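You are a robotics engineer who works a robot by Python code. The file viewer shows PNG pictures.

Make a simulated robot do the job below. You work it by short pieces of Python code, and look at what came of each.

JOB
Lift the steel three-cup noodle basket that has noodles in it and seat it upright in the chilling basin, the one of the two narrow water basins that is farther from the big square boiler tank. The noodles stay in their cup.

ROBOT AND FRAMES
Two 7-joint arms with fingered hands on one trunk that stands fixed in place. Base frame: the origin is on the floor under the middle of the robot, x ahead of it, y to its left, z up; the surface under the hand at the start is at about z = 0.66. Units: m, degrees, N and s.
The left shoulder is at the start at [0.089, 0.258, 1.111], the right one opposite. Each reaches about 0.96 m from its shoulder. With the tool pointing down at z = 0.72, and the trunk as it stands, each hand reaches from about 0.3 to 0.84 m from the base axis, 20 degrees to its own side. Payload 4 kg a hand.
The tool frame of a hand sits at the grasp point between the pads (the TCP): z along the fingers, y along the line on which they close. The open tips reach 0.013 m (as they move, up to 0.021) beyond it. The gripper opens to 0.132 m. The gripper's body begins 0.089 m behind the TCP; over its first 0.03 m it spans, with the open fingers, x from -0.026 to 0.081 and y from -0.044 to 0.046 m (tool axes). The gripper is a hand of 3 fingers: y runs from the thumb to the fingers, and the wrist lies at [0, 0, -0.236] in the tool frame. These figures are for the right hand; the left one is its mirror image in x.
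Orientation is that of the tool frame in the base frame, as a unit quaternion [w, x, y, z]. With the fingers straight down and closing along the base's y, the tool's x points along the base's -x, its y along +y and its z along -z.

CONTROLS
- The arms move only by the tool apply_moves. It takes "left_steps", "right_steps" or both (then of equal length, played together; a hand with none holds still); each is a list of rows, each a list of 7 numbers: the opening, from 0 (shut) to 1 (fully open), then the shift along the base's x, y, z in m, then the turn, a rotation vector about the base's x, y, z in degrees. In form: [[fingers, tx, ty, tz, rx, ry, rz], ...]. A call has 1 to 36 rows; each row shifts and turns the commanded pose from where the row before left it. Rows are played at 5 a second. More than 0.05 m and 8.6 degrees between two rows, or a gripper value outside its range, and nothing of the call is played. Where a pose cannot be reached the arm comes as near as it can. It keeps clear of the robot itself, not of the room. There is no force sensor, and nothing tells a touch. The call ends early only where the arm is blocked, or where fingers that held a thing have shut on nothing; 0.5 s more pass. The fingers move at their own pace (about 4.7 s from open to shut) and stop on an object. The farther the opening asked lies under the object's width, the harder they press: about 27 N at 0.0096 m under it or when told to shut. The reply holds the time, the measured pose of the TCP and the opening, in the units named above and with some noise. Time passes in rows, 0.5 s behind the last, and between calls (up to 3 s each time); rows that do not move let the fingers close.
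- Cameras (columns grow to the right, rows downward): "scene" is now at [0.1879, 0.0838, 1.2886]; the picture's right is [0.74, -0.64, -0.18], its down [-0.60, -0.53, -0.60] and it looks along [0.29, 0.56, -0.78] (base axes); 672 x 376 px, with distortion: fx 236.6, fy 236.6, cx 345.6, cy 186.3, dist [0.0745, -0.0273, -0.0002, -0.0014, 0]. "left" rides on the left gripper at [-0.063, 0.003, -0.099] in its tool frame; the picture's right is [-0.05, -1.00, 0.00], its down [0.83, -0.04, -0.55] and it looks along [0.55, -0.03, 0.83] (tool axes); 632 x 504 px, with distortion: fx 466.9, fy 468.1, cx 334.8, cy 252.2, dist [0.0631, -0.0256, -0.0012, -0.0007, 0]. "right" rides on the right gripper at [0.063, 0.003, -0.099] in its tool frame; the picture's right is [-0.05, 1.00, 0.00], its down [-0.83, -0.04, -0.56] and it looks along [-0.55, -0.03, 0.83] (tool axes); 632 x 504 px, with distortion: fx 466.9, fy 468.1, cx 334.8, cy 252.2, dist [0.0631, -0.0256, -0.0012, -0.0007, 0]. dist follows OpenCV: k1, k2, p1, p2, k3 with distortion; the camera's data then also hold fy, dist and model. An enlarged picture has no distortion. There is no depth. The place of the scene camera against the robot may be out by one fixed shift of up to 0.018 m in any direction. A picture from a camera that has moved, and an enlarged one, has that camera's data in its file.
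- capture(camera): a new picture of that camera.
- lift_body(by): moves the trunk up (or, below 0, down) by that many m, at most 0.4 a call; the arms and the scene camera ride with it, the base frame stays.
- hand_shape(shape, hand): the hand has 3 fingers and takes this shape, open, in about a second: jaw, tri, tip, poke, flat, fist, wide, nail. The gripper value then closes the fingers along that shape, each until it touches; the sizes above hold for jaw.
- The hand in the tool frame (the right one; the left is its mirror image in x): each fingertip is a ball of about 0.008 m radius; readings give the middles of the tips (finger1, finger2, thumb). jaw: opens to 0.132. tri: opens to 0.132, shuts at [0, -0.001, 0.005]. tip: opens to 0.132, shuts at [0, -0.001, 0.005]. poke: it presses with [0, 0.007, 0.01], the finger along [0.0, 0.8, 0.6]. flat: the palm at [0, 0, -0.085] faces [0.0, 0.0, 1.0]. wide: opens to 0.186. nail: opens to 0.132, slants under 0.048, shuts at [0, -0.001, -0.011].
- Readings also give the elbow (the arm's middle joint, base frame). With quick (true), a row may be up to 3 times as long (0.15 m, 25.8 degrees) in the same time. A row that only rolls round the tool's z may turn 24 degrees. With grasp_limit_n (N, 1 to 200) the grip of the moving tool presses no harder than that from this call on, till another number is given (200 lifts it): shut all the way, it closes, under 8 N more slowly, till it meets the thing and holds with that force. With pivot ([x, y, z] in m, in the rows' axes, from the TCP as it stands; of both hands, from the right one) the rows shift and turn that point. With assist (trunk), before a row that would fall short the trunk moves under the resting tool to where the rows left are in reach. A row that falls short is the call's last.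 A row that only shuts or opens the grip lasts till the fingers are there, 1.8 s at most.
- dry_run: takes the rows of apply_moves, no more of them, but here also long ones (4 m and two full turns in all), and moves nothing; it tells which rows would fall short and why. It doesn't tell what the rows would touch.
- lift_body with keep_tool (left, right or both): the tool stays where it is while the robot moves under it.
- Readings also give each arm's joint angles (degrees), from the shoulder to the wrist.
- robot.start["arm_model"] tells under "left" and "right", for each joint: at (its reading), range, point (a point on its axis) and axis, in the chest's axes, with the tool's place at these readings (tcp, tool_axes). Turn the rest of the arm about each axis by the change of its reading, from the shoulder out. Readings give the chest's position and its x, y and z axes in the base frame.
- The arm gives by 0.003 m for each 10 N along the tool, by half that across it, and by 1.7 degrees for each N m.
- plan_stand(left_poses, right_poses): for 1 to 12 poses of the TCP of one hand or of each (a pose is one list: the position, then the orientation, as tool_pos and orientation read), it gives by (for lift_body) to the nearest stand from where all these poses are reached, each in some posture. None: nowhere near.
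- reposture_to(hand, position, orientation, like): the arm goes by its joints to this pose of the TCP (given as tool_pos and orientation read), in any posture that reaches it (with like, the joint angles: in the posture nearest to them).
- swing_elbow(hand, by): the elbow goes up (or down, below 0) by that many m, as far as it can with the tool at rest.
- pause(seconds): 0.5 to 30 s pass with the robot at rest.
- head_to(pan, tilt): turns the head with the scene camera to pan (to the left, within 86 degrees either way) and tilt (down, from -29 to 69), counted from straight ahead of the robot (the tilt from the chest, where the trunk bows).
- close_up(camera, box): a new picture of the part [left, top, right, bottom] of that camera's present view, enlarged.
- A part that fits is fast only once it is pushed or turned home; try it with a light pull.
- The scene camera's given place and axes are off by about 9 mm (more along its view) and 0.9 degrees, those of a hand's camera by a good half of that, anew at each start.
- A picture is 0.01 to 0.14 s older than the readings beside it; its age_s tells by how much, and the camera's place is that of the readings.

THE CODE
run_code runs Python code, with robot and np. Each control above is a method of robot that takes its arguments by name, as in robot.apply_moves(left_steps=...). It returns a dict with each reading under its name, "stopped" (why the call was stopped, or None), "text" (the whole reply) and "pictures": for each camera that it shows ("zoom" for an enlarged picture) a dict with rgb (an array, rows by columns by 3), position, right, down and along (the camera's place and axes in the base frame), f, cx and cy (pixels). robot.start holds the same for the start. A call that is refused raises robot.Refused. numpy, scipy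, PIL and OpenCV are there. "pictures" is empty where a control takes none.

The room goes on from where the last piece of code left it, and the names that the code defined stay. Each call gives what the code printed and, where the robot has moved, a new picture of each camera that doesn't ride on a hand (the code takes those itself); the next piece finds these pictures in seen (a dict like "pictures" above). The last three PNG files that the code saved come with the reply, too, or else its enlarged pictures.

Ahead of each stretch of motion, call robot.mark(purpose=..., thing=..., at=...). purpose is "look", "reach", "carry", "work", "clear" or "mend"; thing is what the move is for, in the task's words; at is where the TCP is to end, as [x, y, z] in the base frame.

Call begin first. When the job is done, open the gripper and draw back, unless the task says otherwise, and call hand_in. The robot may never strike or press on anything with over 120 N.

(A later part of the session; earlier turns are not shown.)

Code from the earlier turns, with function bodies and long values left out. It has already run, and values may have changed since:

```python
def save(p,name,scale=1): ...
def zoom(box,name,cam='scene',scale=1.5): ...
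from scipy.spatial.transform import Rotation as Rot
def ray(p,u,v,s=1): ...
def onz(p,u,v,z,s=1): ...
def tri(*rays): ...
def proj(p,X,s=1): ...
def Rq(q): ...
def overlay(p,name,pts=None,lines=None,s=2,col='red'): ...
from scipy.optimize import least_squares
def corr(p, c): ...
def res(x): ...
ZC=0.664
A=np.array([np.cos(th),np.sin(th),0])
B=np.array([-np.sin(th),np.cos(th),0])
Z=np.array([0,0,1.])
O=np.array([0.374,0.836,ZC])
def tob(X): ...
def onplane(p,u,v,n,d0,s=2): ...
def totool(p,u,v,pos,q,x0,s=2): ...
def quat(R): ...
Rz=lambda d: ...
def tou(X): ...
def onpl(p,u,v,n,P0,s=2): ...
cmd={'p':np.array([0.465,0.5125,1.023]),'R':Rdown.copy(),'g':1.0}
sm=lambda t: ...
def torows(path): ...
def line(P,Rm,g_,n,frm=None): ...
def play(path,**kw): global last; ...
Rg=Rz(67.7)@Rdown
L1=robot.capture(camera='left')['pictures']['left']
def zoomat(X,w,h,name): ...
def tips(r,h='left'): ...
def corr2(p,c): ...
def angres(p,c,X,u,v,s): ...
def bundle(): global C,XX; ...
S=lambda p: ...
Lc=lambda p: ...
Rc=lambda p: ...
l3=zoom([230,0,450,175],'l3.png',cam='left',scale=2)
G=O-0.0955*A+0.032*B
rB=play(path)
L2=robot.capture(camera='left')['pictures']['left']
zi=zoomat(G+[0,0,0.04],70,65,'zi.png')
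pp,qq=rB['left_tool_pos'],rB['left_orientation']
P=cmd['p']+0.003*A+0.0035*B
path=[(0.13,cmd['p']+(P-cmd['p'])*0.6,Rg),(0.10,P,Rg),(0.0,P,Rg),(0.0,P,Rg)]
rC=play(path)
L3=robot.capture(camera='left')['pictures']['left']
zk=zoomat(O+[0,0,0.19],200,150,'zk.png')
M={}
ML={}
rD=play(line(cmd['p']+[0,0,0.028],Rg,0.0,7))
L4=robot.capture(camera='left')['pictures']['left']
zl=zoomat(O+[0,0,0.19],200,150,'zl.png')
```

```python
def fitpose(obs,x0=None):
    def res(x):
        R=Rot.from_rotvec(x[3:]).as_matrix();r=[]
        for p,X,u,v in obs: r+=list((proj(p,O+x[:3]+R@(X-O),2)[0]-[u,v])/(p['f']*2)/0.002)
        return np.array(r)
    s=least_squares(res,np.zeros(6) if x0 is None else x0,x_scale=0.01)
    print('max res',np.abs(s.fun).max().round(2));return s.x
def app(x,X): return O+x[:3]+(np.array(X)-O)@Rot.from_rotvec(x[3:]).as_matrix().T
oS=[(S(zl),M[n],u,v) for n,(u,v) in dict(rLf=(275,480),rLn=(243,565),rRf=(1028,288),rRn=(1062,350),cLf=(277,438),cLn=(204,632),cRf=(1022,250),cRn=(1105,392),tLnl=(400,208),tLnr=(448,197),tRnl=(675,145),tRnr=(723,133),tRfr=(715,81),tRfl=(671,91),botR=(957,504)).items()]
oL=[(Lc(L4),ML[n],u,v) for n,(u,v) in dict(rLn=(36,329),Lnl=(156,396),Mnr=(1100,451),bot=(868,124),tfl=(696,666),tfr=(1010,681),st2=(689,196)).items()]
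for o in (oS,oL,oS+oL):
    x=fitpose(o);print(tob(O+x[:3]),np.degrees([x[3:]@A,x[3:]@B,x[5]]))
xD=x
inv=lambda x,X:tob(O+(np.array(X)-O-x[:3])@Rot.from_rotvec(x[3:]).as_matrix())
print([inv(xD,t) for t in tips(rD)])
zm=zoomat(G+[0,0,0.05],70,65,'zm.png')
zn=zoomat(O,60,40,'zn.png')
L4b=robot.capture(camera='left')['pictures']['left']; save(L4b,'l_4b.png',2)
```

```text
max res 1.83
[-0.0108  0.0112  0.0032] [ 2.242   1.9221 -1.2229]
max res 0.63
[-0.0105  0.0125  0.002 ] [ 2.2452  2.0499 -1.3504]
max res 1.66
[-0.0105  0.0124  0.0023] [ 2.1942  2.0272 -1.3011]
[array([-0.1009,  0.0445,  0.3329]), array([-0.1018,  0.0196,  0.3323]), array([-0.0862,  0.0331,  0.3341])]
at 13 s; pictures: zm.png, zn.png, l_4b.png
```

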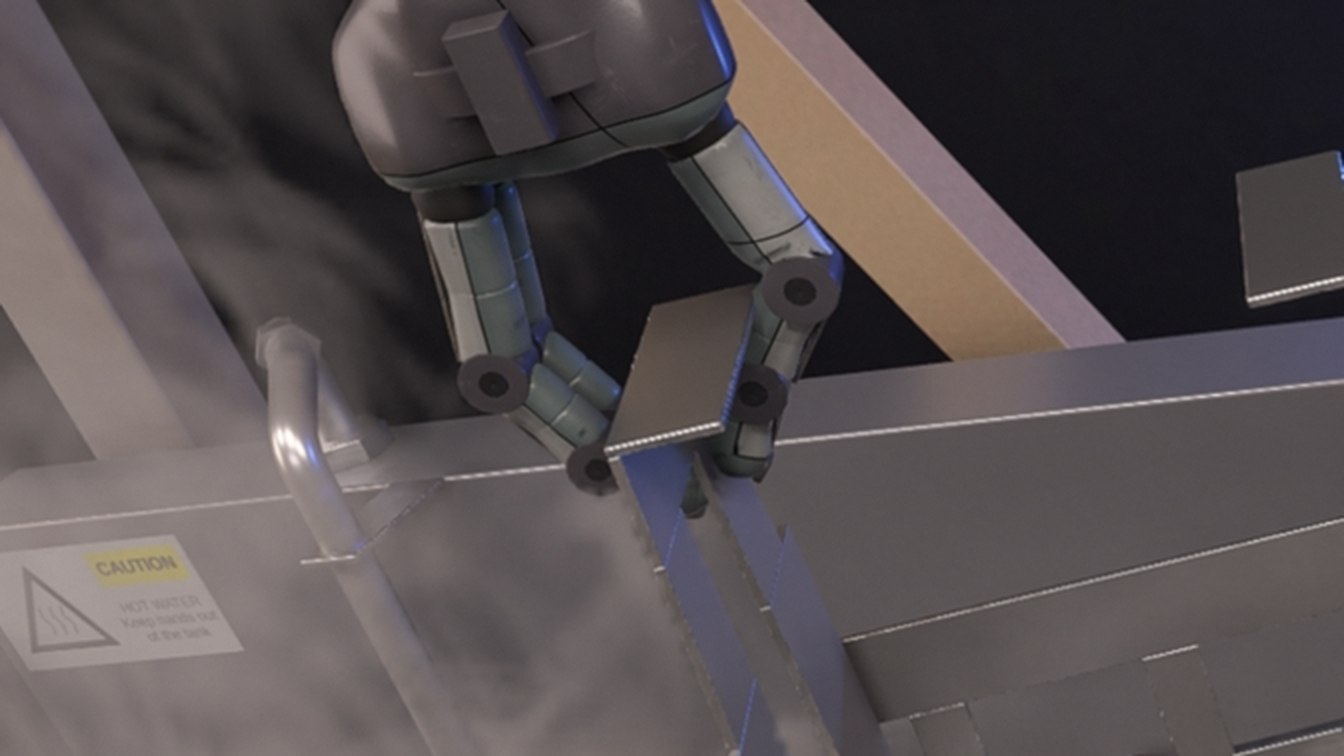

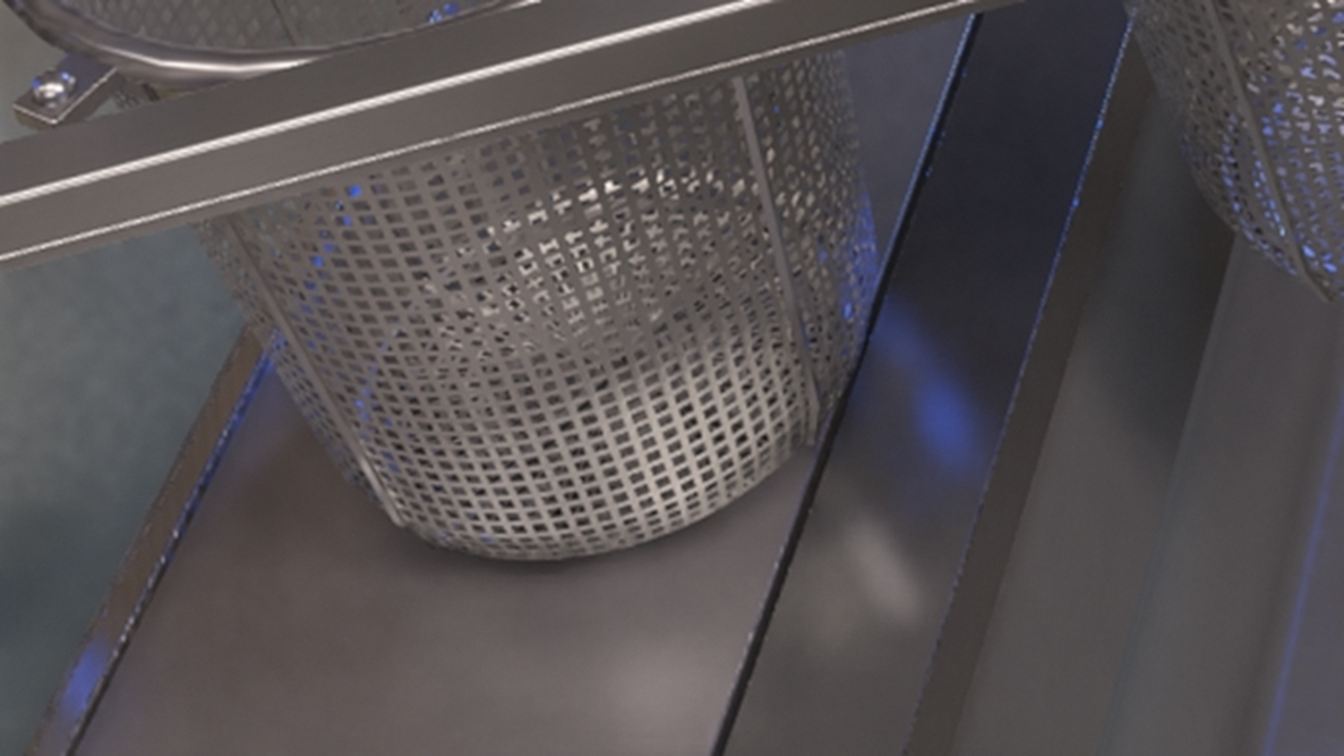

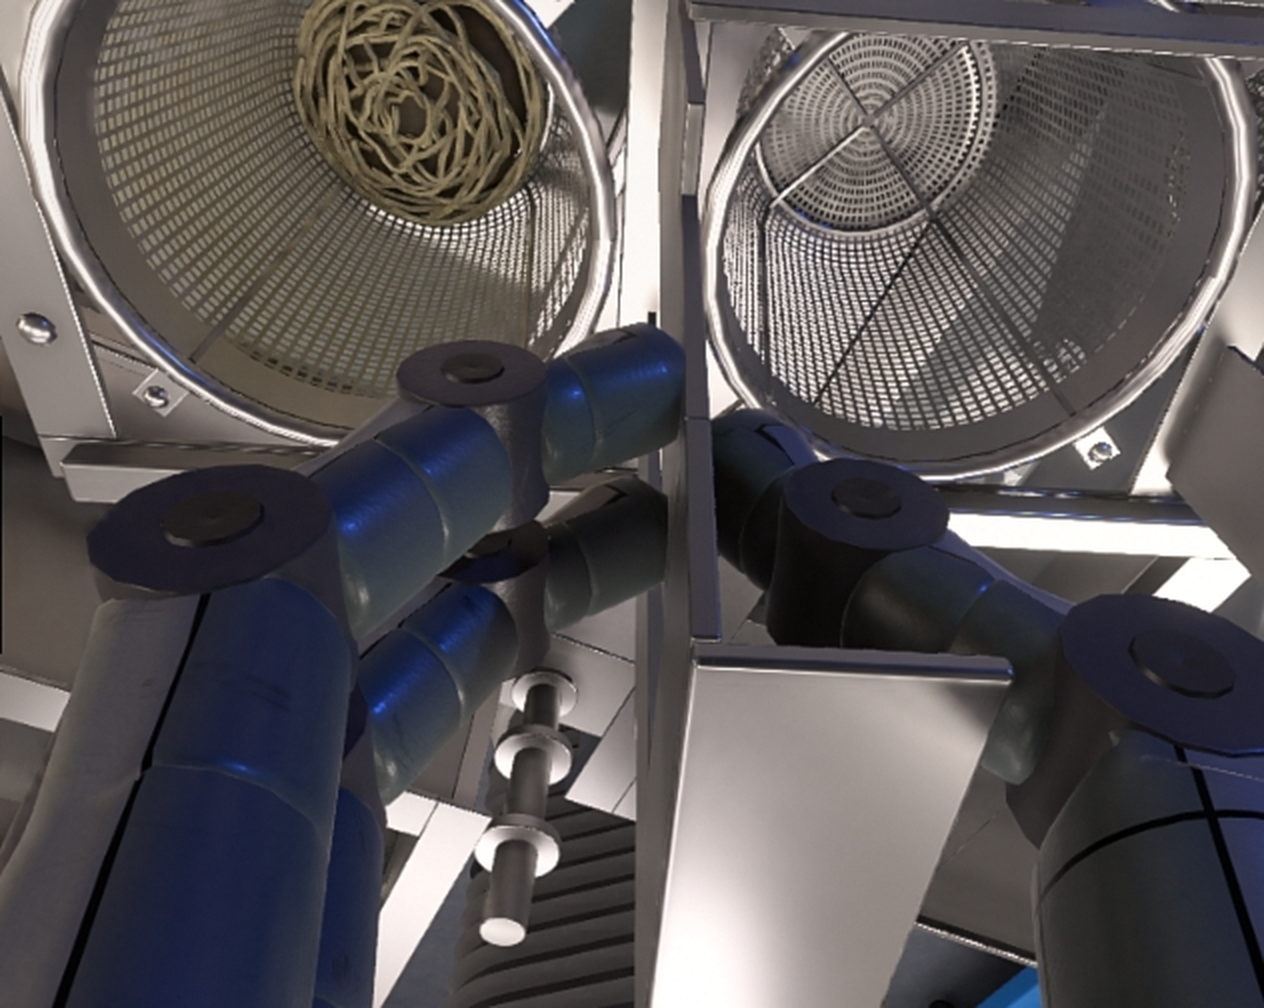

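```python
rE=play(line(cmd['p']+[0,0,0.012],Rg,0.0,4))
L5=robot.capture(camera='left')['pictures']['left']; save(L5,'l_5.png',2)
zo=zoomat(O+[0,0,0.19],200,150,'zo.png')
```

```text
stopped None cmd [0.3019 0.9016 1.0187] rot err [0.6629 1.6869 0.0299]
clock: 14.8
left_tool_pos: [0.3014, 0.9052, 1.0177]
left_orientation: [-0.009, -0.557, 0.83, 0.013]
left_grip_width: 0.005
left_shape: jaw
left_fingertips: [[-0.0119, 0.0084, 0.0041], [0.0118, 0.0097, 0.0047], [0.0007, -0.0066, 0.001]]
left_joint angles: [26.7, 107.3, -25.5, 32.4, -72.6, 97.7, -84.6]
left_elbow: [0.0978, 0.5854, 1.2025]
left joints allow a turn about the tool's z of: [80.0, -260.0]
trunk travel left (down, up): [-0.154, 0.307]
chest position: [0.056, 0.0076, 1.1187]
chest axes: [[0.9695, -0.0015, -0.2451], [0.0, 1.0, -0.0061], [0.2451, 0.006, 0.9695]]
head pan, tilt: [53.9, 24.0]
at 15 s; pictures: scene, l_5.png, zo.png
```

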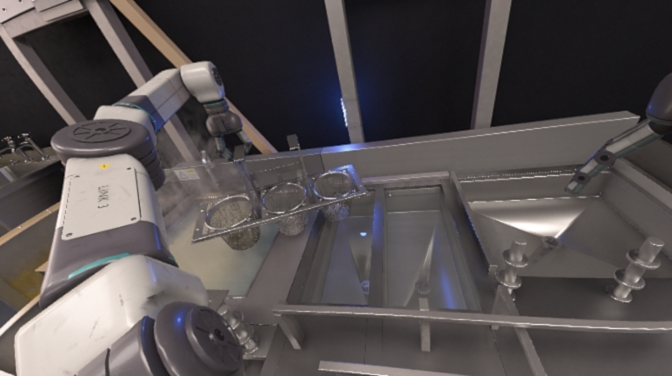

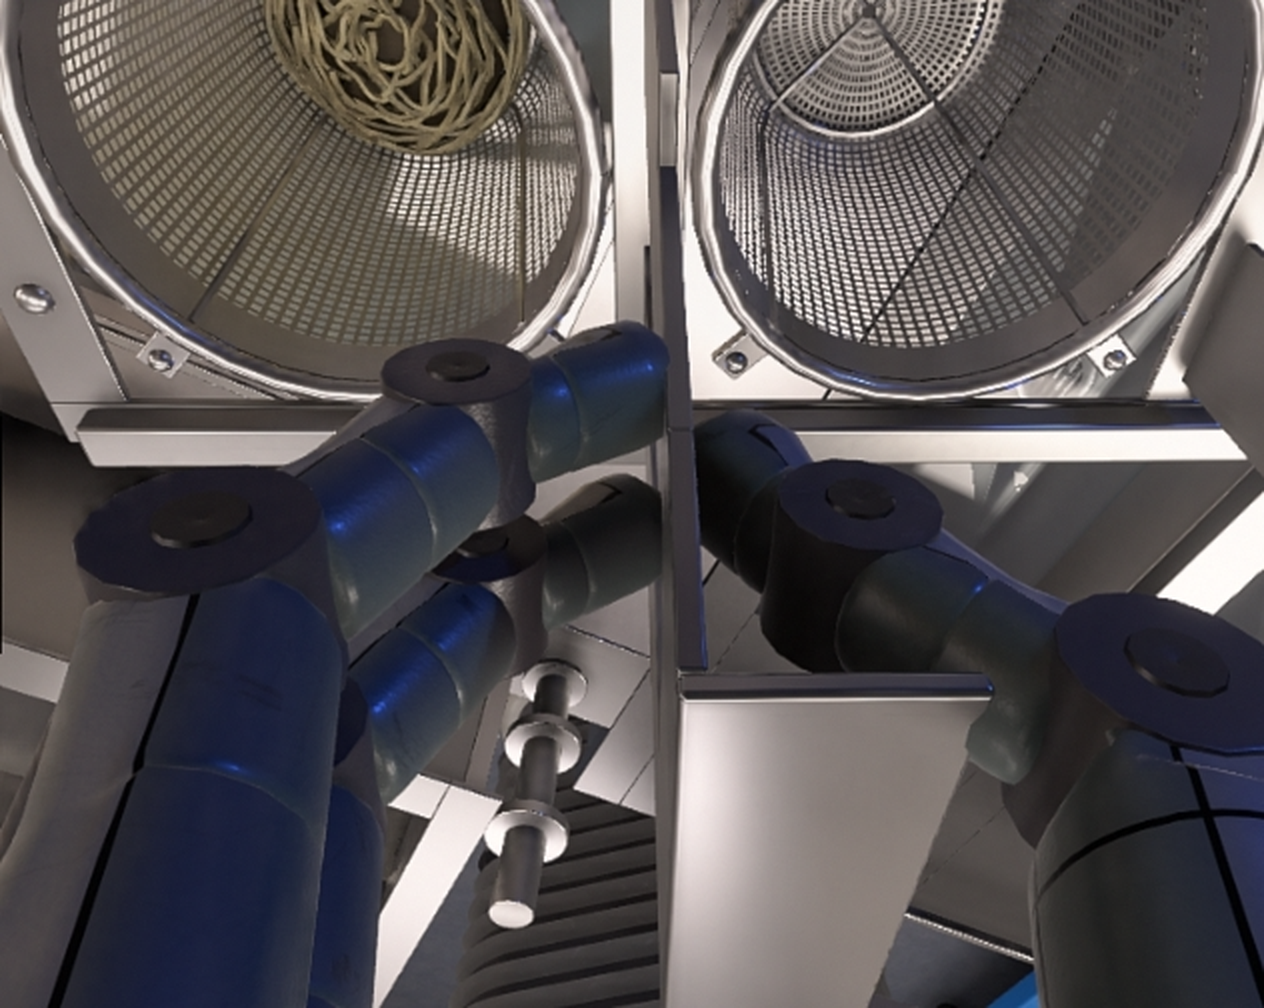

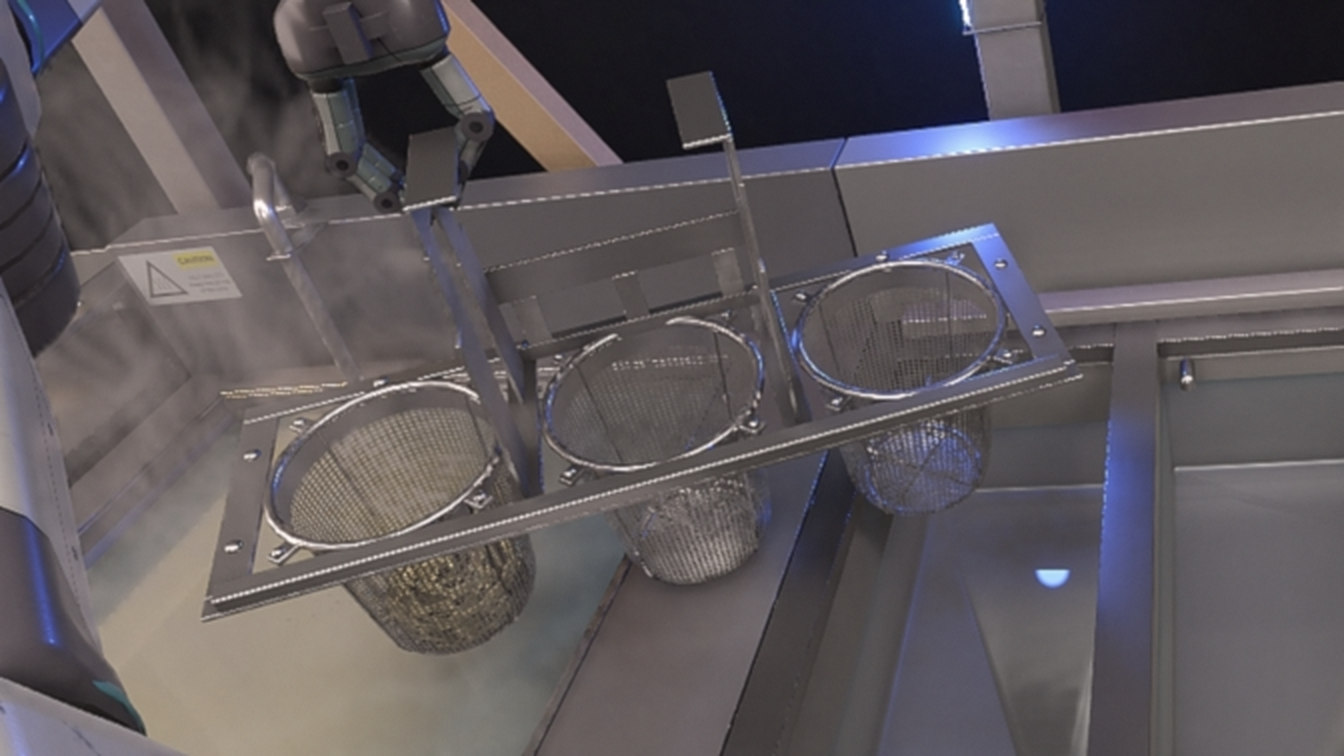

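```python
oS=[(S(zo),M[n],u,v) for n,(u,v) in dict(rLf=(251,456),rLn=(234,547),rRf=(1001,264),rRn=(1037,331),cLf=(244,411),cLn=(202,618),cRf=(992,224),cRn=(1082,375),tLnl=(403,209),tLnr=(453,199),tRnl=(683,144),tRnr=(729,133),tRfr=(711,71),tRfl=(666,81),botR=(924,467)).items()]
oL=[(Lc(L5),ML[n],u,v) for n,(u,v) in dict(rLn=(34,298),Lnl=(161,359),Mnr=(1113,359),bot=(868,11),tfl=(682,698),tfr=(992,698),st1=(680,428),st2=(669,166)).items()]
for o in (oS,oL,oS+oL):
    x=fitpose(o);print(tob(O+x[:3]),np.degrees([x[3:]@A,x[3:]@B,x[5]]))
xE=x
print([inv(xE,t) for t in tips(rE)])
Rt=Rq(rE['left_orientation']);print('thumb mid link',inv(xE,np.array(rE['left_tool_pos'])+Rt@[0,-0.035,-0.032]))
zp=zoomat(G+[0,0,0.06],70,65,'zp.png')
L5b=robot.capture(camera='left')['pictures']['left']; save(L5b,'l_5b.png',2)
```

```text
max res 1.18
[-0.0242  0.0563  0.0107] [8.9038 3.9452 2.0836]
max res 0.84
[-0.0227  0.0562  0.0087] [8.4702 4.1242 2.0747]
max res 2.68
[-0.0229  0.0563  0.009 ] [8.4402 4.137  2.1366]
[array([-0.1027,  0.0451,  0.3315]), array([-0.105 ,  0.0217,  0.3343]), array([-0.0884,  0.0326,  0.3371])]
thumb mid link [-0.0612  0.0371  0.3708]
at 15 s; pictures: zp.png, l_5b.png
```

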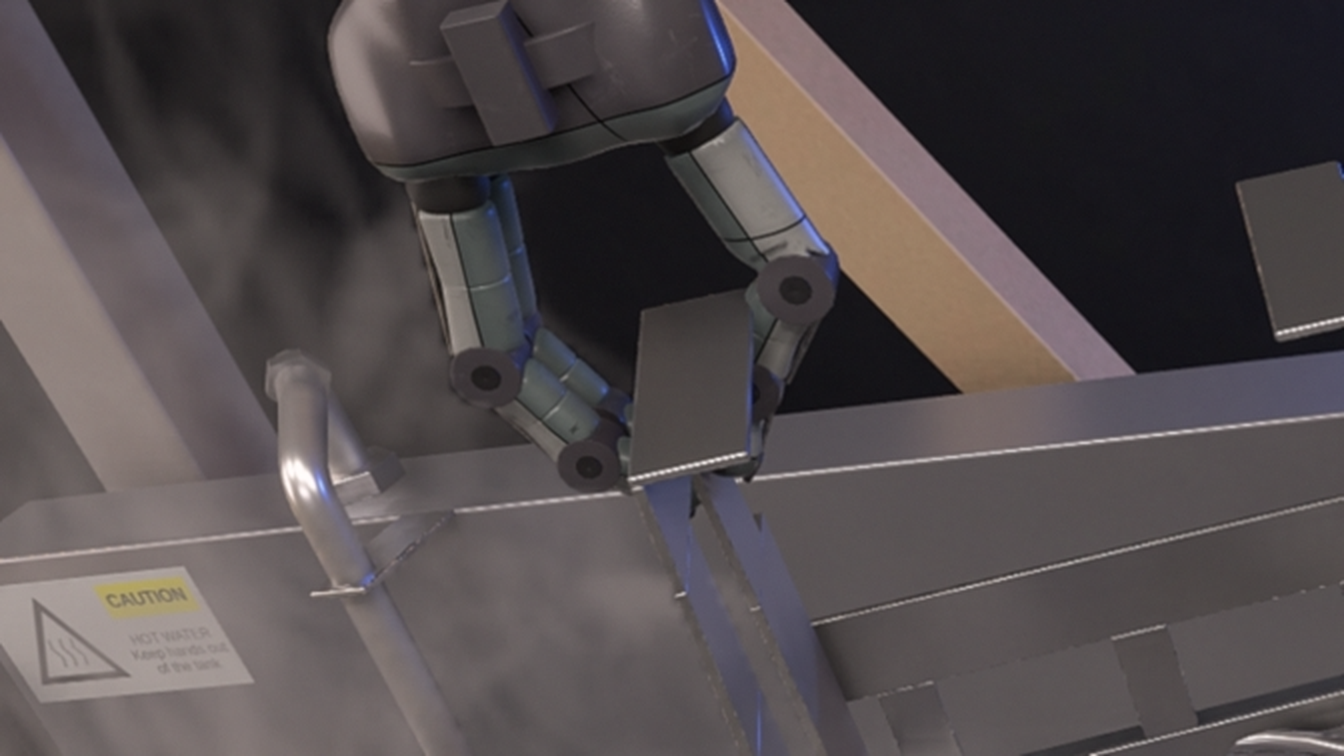

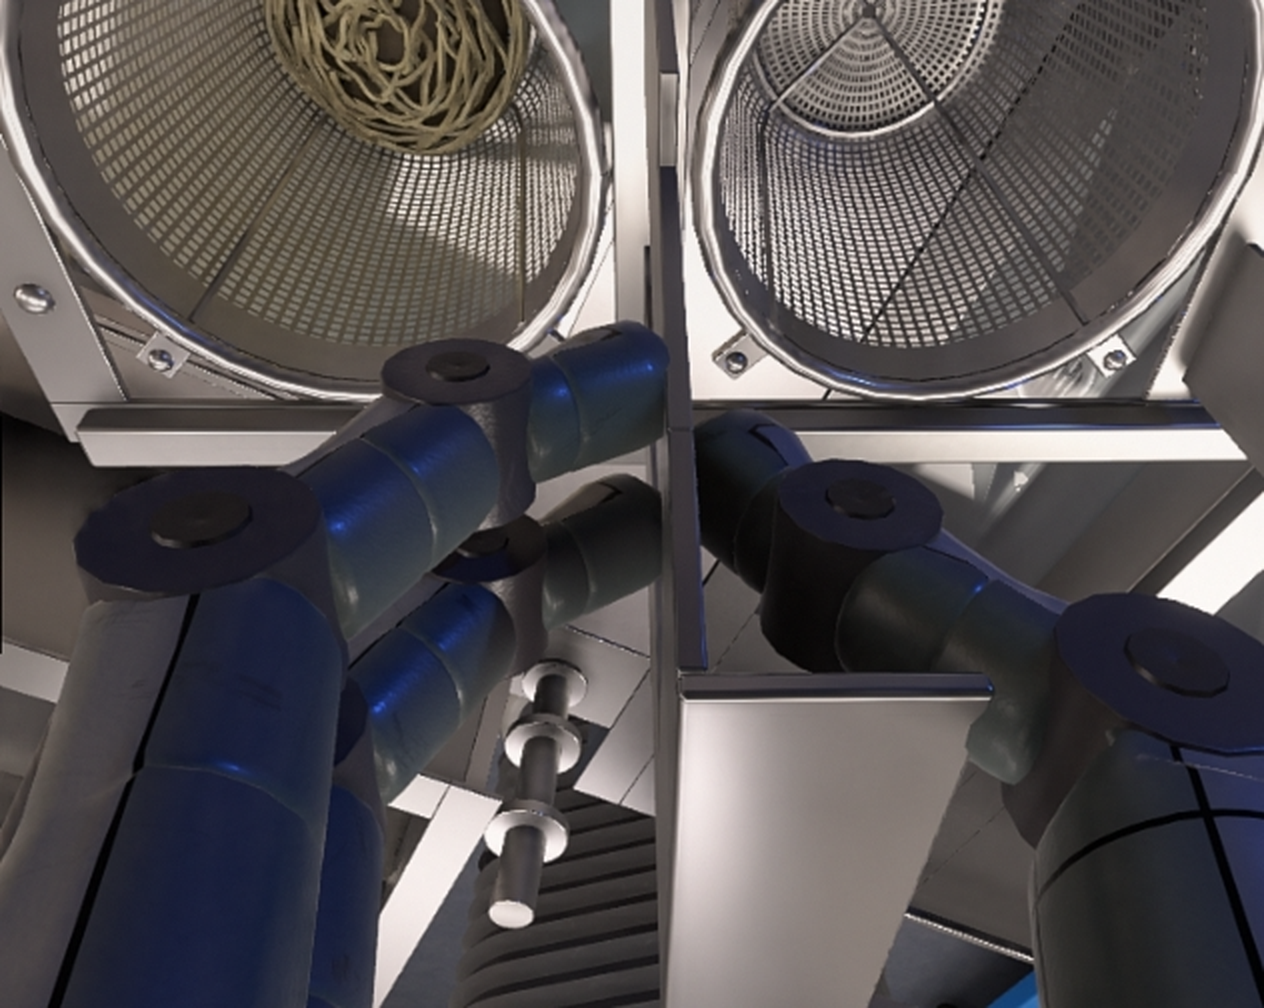

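```python
RE=Rot.from_rotvec(xE[3:]).as_matrix()
cen=O-0.0005*A-0.003*B
up=RE@Z; low=np.array([up[0],up[1],0]);low/=np.linalg.norm(low)
eb=cen+0.048*(Rz(-2.1)@low); ew=app(xE,eb); print('edge',tob(ew))
ax=np.cross(up,Z);ang=np.arcsin(np.linalg.norm(ax));ax/=np.linalg.norm(ax)
tcp=np.array(rE['left_tool_pos'])
Rlev=Rot.from_rotvec(ax*ang).as_matrix()
yaw=np.degrees(Rot.from_matrix(Rlev@RE).as_rotvec());print('yaw',yaw)
ew0=ew.copy();ew0[2]=ZC
print('new centre',tou(ew0+Rlev@(app(xE,cen)-ew)),'tank rim',tou(XX['tank']),tou(onz(S(zo),630,558,ZC,2)))
offE=tcp-cmd['p'];off0=np.array([-0.0015,0.0015,0.0005])
n=10;path=[]
for i in range(1,n+1):
    t=i/n;d=sm(t/0.3);s=sm((t-0.2)/0.8)
    P=ew+Rot.from_rotvec(ax*ang*s).as_matrix()@(tcp-ew)-Z*d*(ew[2]-ZC+0.004)-(offE+(off0-offE)*d)
    path.append((0.0,P,Rz(1.5*s)@Rot.from_rotvec(A*np.radians(8*s)).as_matrix()@Rg))
print(np.array(torows(path)));print(path[-1][1])
print(robot.dry_run(left_steps=torows(path))['text'])
```

```text
edge [-0.0017  0.0112  0.0008]
yaw [0.     0.     2.1414]
new centre [-0.3711  0.3195  0.664 ] tank rim [-0.4278  0.0081  0.6666] [-0.4326  0.2985  0.664 ]
[[ 0.      0.0003  0.0006 -0.0016  0.      0.      0.    ]
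 [ 0.      0.0005  0.001  -0.003   0.      0.      0.    ]
 [ 0.      0.      0.003  -0.0021  0.3181 -0.1303  0.0645]
 [ 0.     -0.0006  0.0065 -0.0013  0.8394 -0.3417  0.1699]
 [ 0.     -0.0008  0.0092 -0.0021  1.1884 -0.4788  0.2402]
 [ 0.     -0.0009  0.0104 -0.0026  1.3648 -0.5428  0.2754]
 [ 0.     -0.0009  0.0104 -0.003   1.3674 -0.5362  0.2754]
 [ 0.     -0.0008  0.009  -0.0028  1.1949 -0.4624  0.2402]
 [ 0.     -0.0005  0.0063 -0.0021  0.8463 -0.324   0.1699]
 [ 0.     -0.0002  0.0024 -0.0008  0.3213 -0.1222  0.0645]]
[0.2981 0.9603 0.9972]
every row is in reach
left fingertips at the last pose, as now bent (base frame): [[0.292, 0.975, 0.997], [0.284, 0.953, 0.992], [0.302, 0.958, 0.998]]
at 15 s; pictures: scene
```

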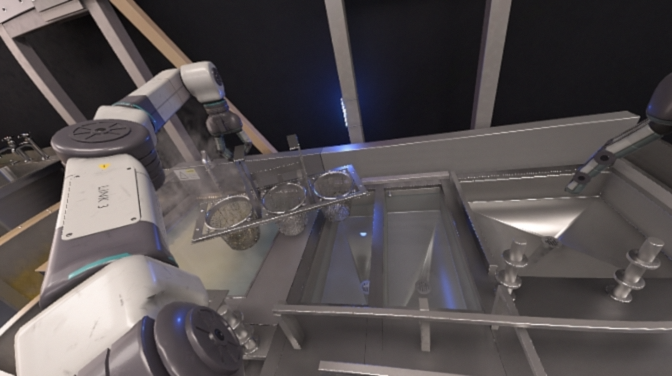

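```python
robot.mark(purpose='mend',thing='steel three-cup noodle basket',at=[float(x) for x in path[-1][1]])
rF=play(path)
L6=robot.capture(camera='left')['pictures']['left']; save(L6,'l_6.png',2)
zq=zoomat(O+[0,0,0.19],200,150,'zq.png')
```

```text
stopped None cmd [0.2981 0.9603 0.9972] rot err [-0.4037  0.4828 -0.1733]
clock: 17.0
left_tool_pos: [0.2972, 0.96, 1.0007]
left_orientation: [0.052, -0.565, 0.822, 0.039]
left_grip_width: 0.0049
left_shape: jaw
left_fingertips: [[-0.0113, 0.0074, 0.0042], [0.012, 0.0091, 0.0032], [0.0007, -0.0066, 0.001]]
left_joint angles: [7.3, 104.0, -13.7, 18.2, -66.1, 89.3, -92.2]
left_elbow: [0.1271, 0.5899, 1.1823]
left joints allow a turn about the tool's z of: [80.0, -260.0]
trunk travel left (down, up): [-0.154, 0.307]
chest position: [0.0554, 0.0028, 1.1189]
chest axes: [[0.9697, -0.001, -0.2442], [0.0002, 1.0, -0.003], [0.2442, 0.0029, 0.9697]]
head pan, tilt: [53.9, 24.0]
at 17 s; pictures: scene, l_6.png, zq.png
```

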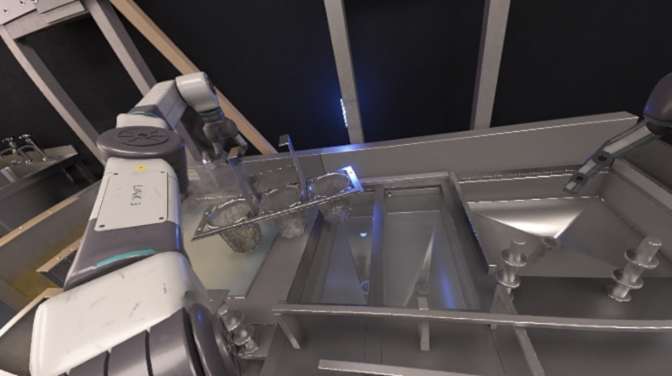

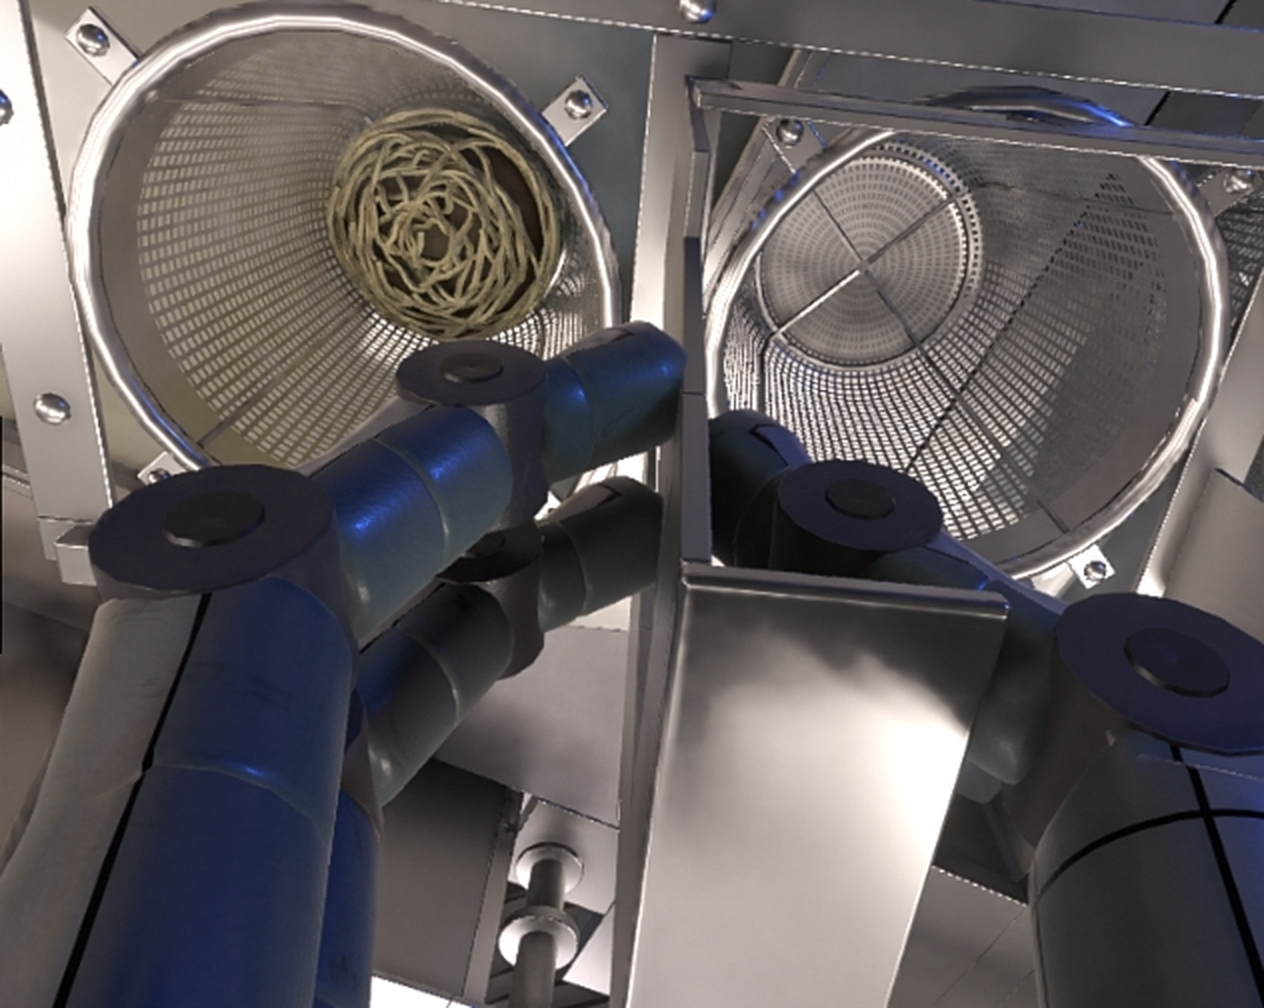

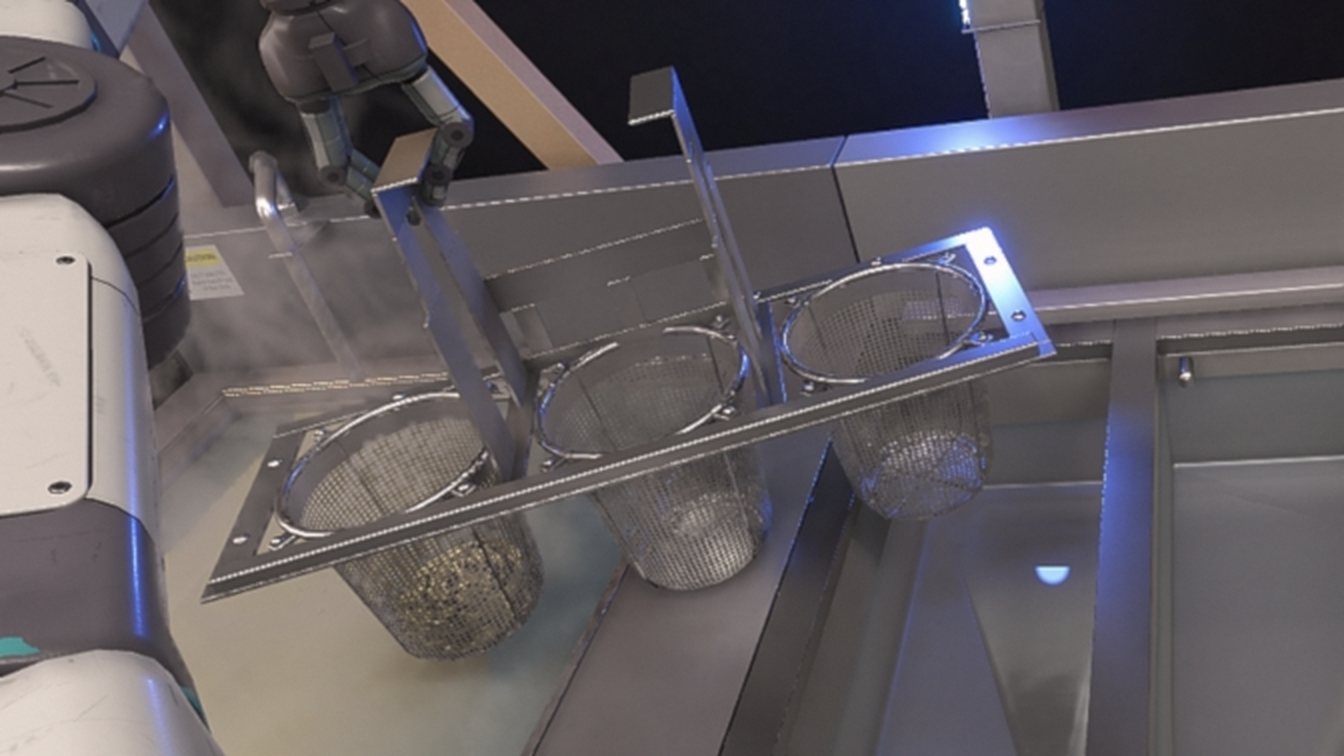

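```python
oS=[(S(zq),M[n],u,v) for n,(u,v) in dict(rLf=(274,464),rLn=(240,539),rRf=(990,261),rRn=(1018,316),cLf=(276,428),cLn=(202,599),cRf=(987,228),cRn=(1055,352),tLnl=(373,190),tLnr=(418,178),tRnl=(628,121),tRnr=(673,110),tRfr=(671,66),tRfl=(631,77),botR=(930,475)).items()]
oL=[(Lc(L6),ML[n],u,v) for n,(u,v) in dict(rLn=(51,408),Lfr=(580,103),Mnr=(1094,571),bot=(864,267),tfl=(684,585),tfr=(1005,616),st1=(693,393),st2=(692,238)).items()]
for o in (oS,oL,oS+oL):
    x=fitpose(o);print(tob(O+x[:3]),np.degrees([x[3:]@A,x[3:]@B,x[5]]))
xF=x
print([inv(xF,t) for t in tips(rF)],inv(xF,rF['left_tool_pos']),tou(app(xF,cen)))
```

```text
max res 1.89
[-0.0244  0.0477  0.0001] [ 0.023  -0.0996 -1.512 ]
max res 2.94
[-0.0224  0.0486  0.0016] [ 0.067  -0.1469 -1.7644]
max res 3.34
[-0.0229  0.0485  0.0009] [ 0.088  -0.0528 -1.7481]
[array([-0.104 ,  0.0461,  0.3331]), array([-0.1045,  0.0228,  0.3311]), array([-0.0893,  0.0345,  0.3347])] [-0.096   0.0347  0.3358] [-0.3678  0.3118  0.6649]
at 17 s; pictures: none, as the robot has not moved
```

```python
def bpt(a,b,z): return O+a*A+b*B+z*Z
G2=app(xF,bpt(-0.096,-0.001,0.336)); Rg2=Rz(-1.7)@Rg
path=[(0.14,cmd['p']+[0,0,0.002],cmd['R'])]
path+=line(G2-off0,Rg2,0.14,5,frm=path[0])
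d=robot.dry_run(left_steps=torows(path))['text'];print(G2,d)
if d.startswith('every'):
    robot.mark(purpose='mend',thing='steel three-cup noodle basket',at=[float(x) for x in G2])
    rG=play(path)
    print([inv(xF,t) for t in tips(rG)],inv(xF,rG['left_tool_pos']))
    L7=robot.capture(camera='left')['pictures']['left']; save(L7,'l_7.png',2)
    zr=zoomat(G2+[0,0,0.03],70,65,'zr.png')
```

```text
[0.2826 0.9274 1.0009] every row is in reach
left fingertips at the last pose, as now bent (base frame): [[0.28, 0.94, 0.998], [0.269, 0.918, 0.998], [0.288, 0.923, 1.001]]
stopped None cmd [0.2841 0.9259 1.0004] rot err [-0.1297 -0.2208  0.0141]
clock: 19.3
left_tool_pos: [0.2826, 0.9256, 1.0025]
left_orientation: [0.001, -0.545, 0.839, -0.002]
left_grip_width: 0.0178
left_shape: jaw
left_fingertips: [[-0.0125, 0.0175, 0.0041], [0.0121, 0.0176, 0.0049], [0.0, -0.0181, 0.0043]]
left_joint angles: [18.2, 104.3, -19.9, 22.5, -70.1, 97.1, -93.2]
left_elbow: [0.1112, 0.5919, 1.1835]
left joints allow a turn about the tool's z of: [80.0, -260.0]
trunk travel left (down, up): [-0.154, 0.307]
chest position: [0.0549, 0.0032, 1.1189]
chest axes: [[0.9698, -0.0008, -0.2437], [0.0, 1.0, -0.0034], [0.2437, 0.0032, 0.9698]]
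head pan, tilt: [53.9, 24.0]
[array([-0.1128,  0.0098,  0.3335]), array([-0.1128, -0.0148,  0.3327]), array([-0.0772, -0.0026,  0.3334])] [-0.0953 -0.0026  0.3376]
at 19 s; pictures: scene, l_7.png, zr.png
```

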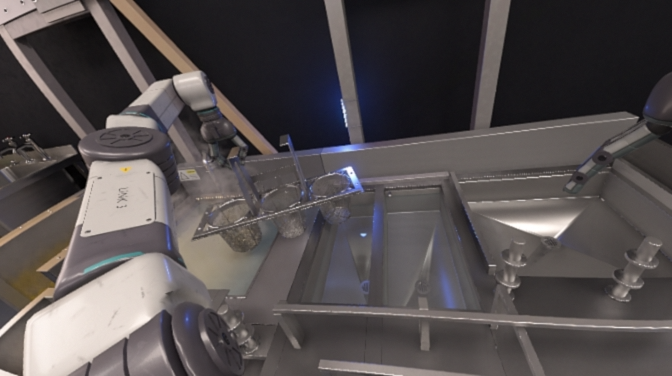

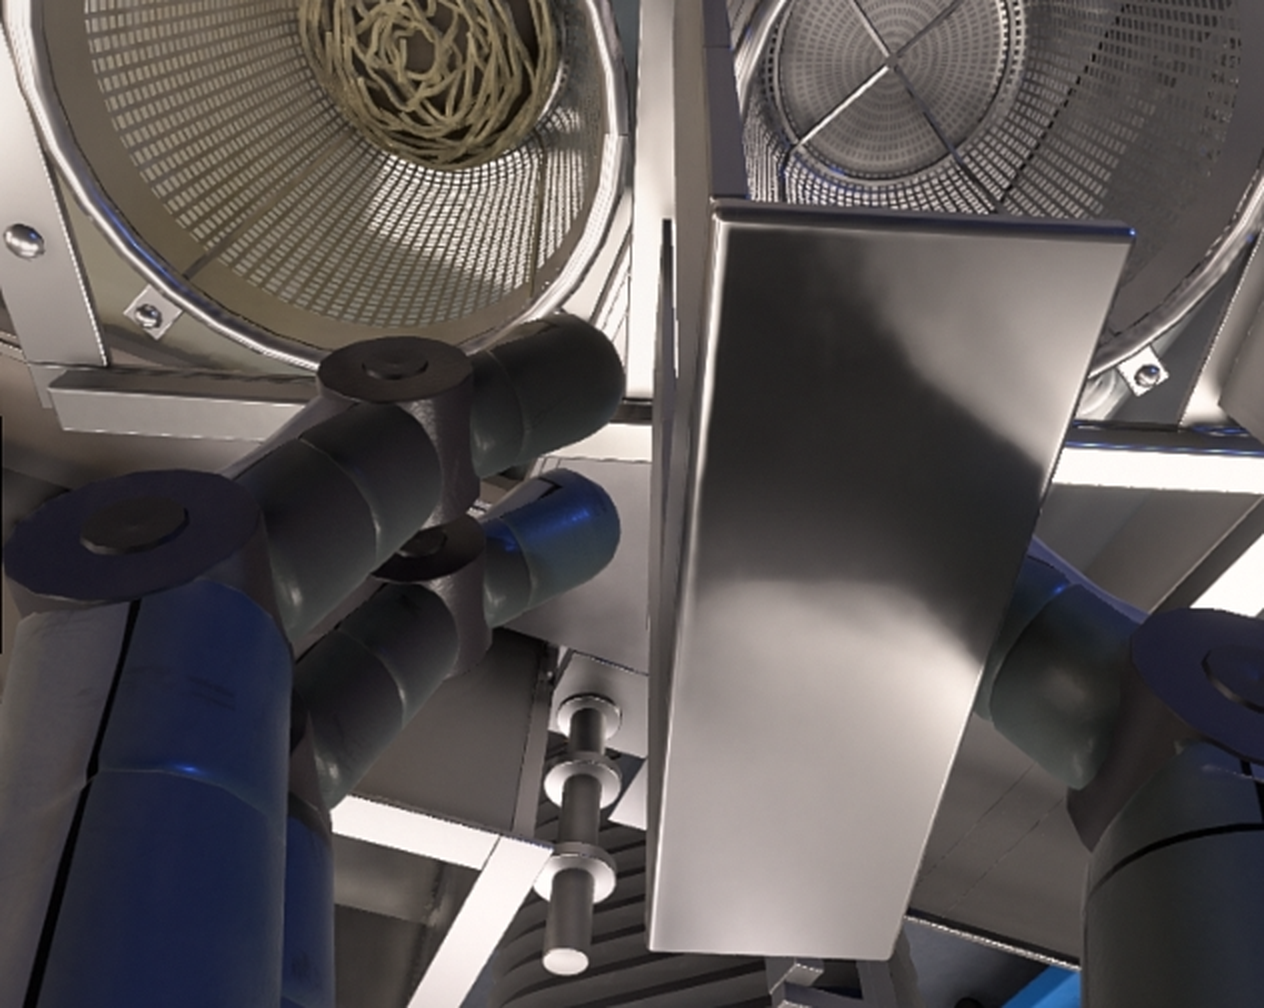

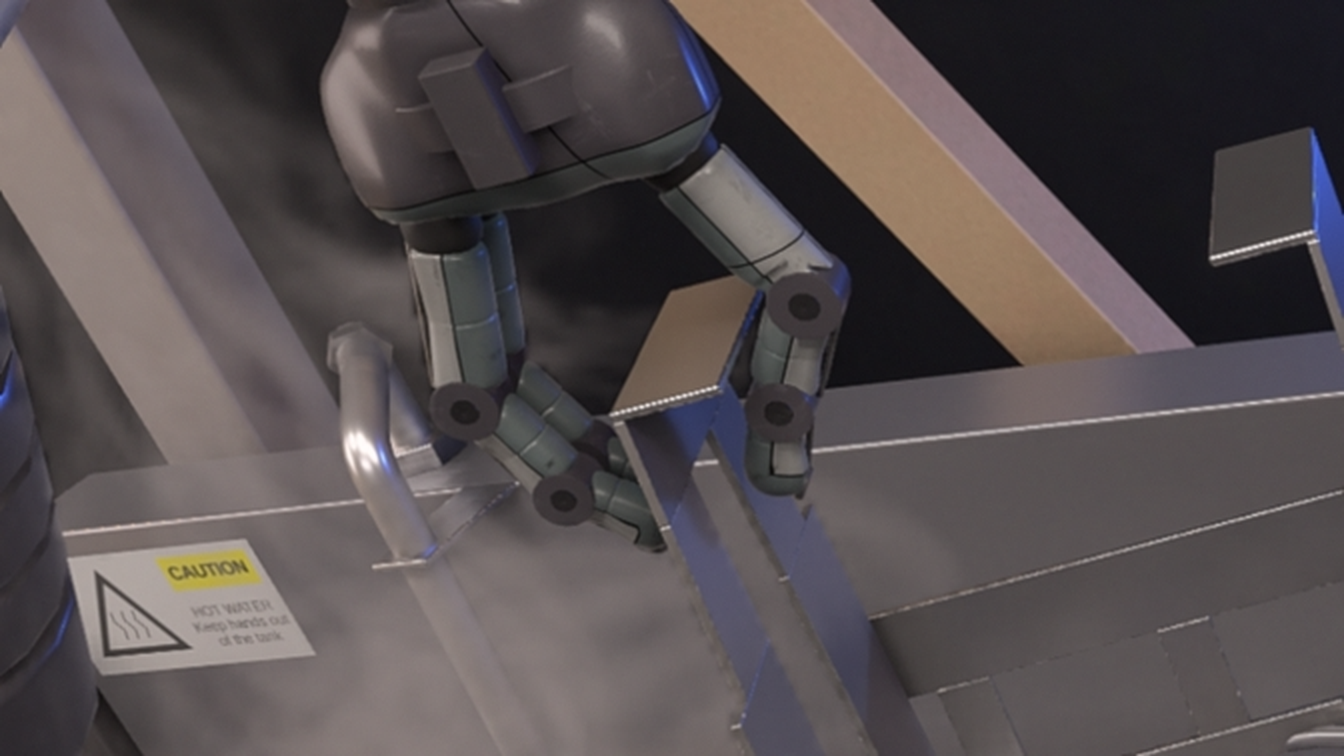

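```python
ML['tnl']=XX['tab_nl'];ML['tnr']=XX['tab_nr']
oL=[(Lc(L7),ML[n],u,v) for n,(u,v) in dict(rLn=(24,241),Lnl=(149,316),Mnr=(1147,375),bot=(890,63),tfl=(716,218),tfr=(1130,239),tnl=(650,949),tnr=(891,958)).items()]
x=fitpose(oL);print(tob(O+x[:3]),np.degrees([x[3:]@A,x[3:]@B,x[5]]));xG=x
t=inv(xG,rG['left_tool_pos']);print(t)
if abs(t[0]+0.0955)<0.002 and abs(t[1]+0.002)<0.002:
    rH=play([(0.0,cmd['p'],cmd['R'])]*3)
    print([inv(xG,t) for t in tips(rH)],inv(xG,rH['left_tool_pos']))
    L8=robot.capture(camera='left')['pictures']['left']; save(L8,'l_8.png',2)
    zs=zoomat(G2+[0,0,0.03],70,65,'zs.png')
```

```text
max res 1.69
[-0.0228  0.0481 -0.001 ] [ 0.0815  0.0922 -1.9183]
[-0.0962 -0.0026  0.3393]
stopped None cmd [0.2841 0.9259 1.0004] rot err [ 0.0674  0.317  -0.2404]
clock: 21.0
left_tool_pos: [0.2838, 0.9268, 0.9995]
left_orientation: [-0.002, -0.543, 0.84, 0.002]
left_grip_width: 0.0
left_shape: jaw
left_fingertips: [[-0.0113, 0.002, 0.0027], [0.0125, 0.0027, 0.003], [-0.001, -0.0018, 0.0002]]
left_joint angles: [18.4, 104.2, -20.2, 22.9, -70.4, 96.8, -93.1]
left_elbow: [0.1124, 0.5896, 1.1837]
left joints allow a turn about the tool's z of: [80.0, -260.0]
trunk travel left (down, up): [-0.154, 0.307]
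chest position: [0.0542, 0.0043, 1.1191]
chest axes: [[0.9697, -0.0011, -0.2445], [0.0001, 1.0, -0.0041], [0.2445, 0.0039, 0.9697]]
head pan, tilt: [53.9, 24.0]
[array([-0.0976,  0.0103,  0.3336]), array([-0.0983, -0.0135,  0.3334]), array([-0.0938,  0.    ,  0.3361])] [-0.0956 -0.001   0.3363]
at 21 s; pictures: scene, l_8.png, zs.png
```

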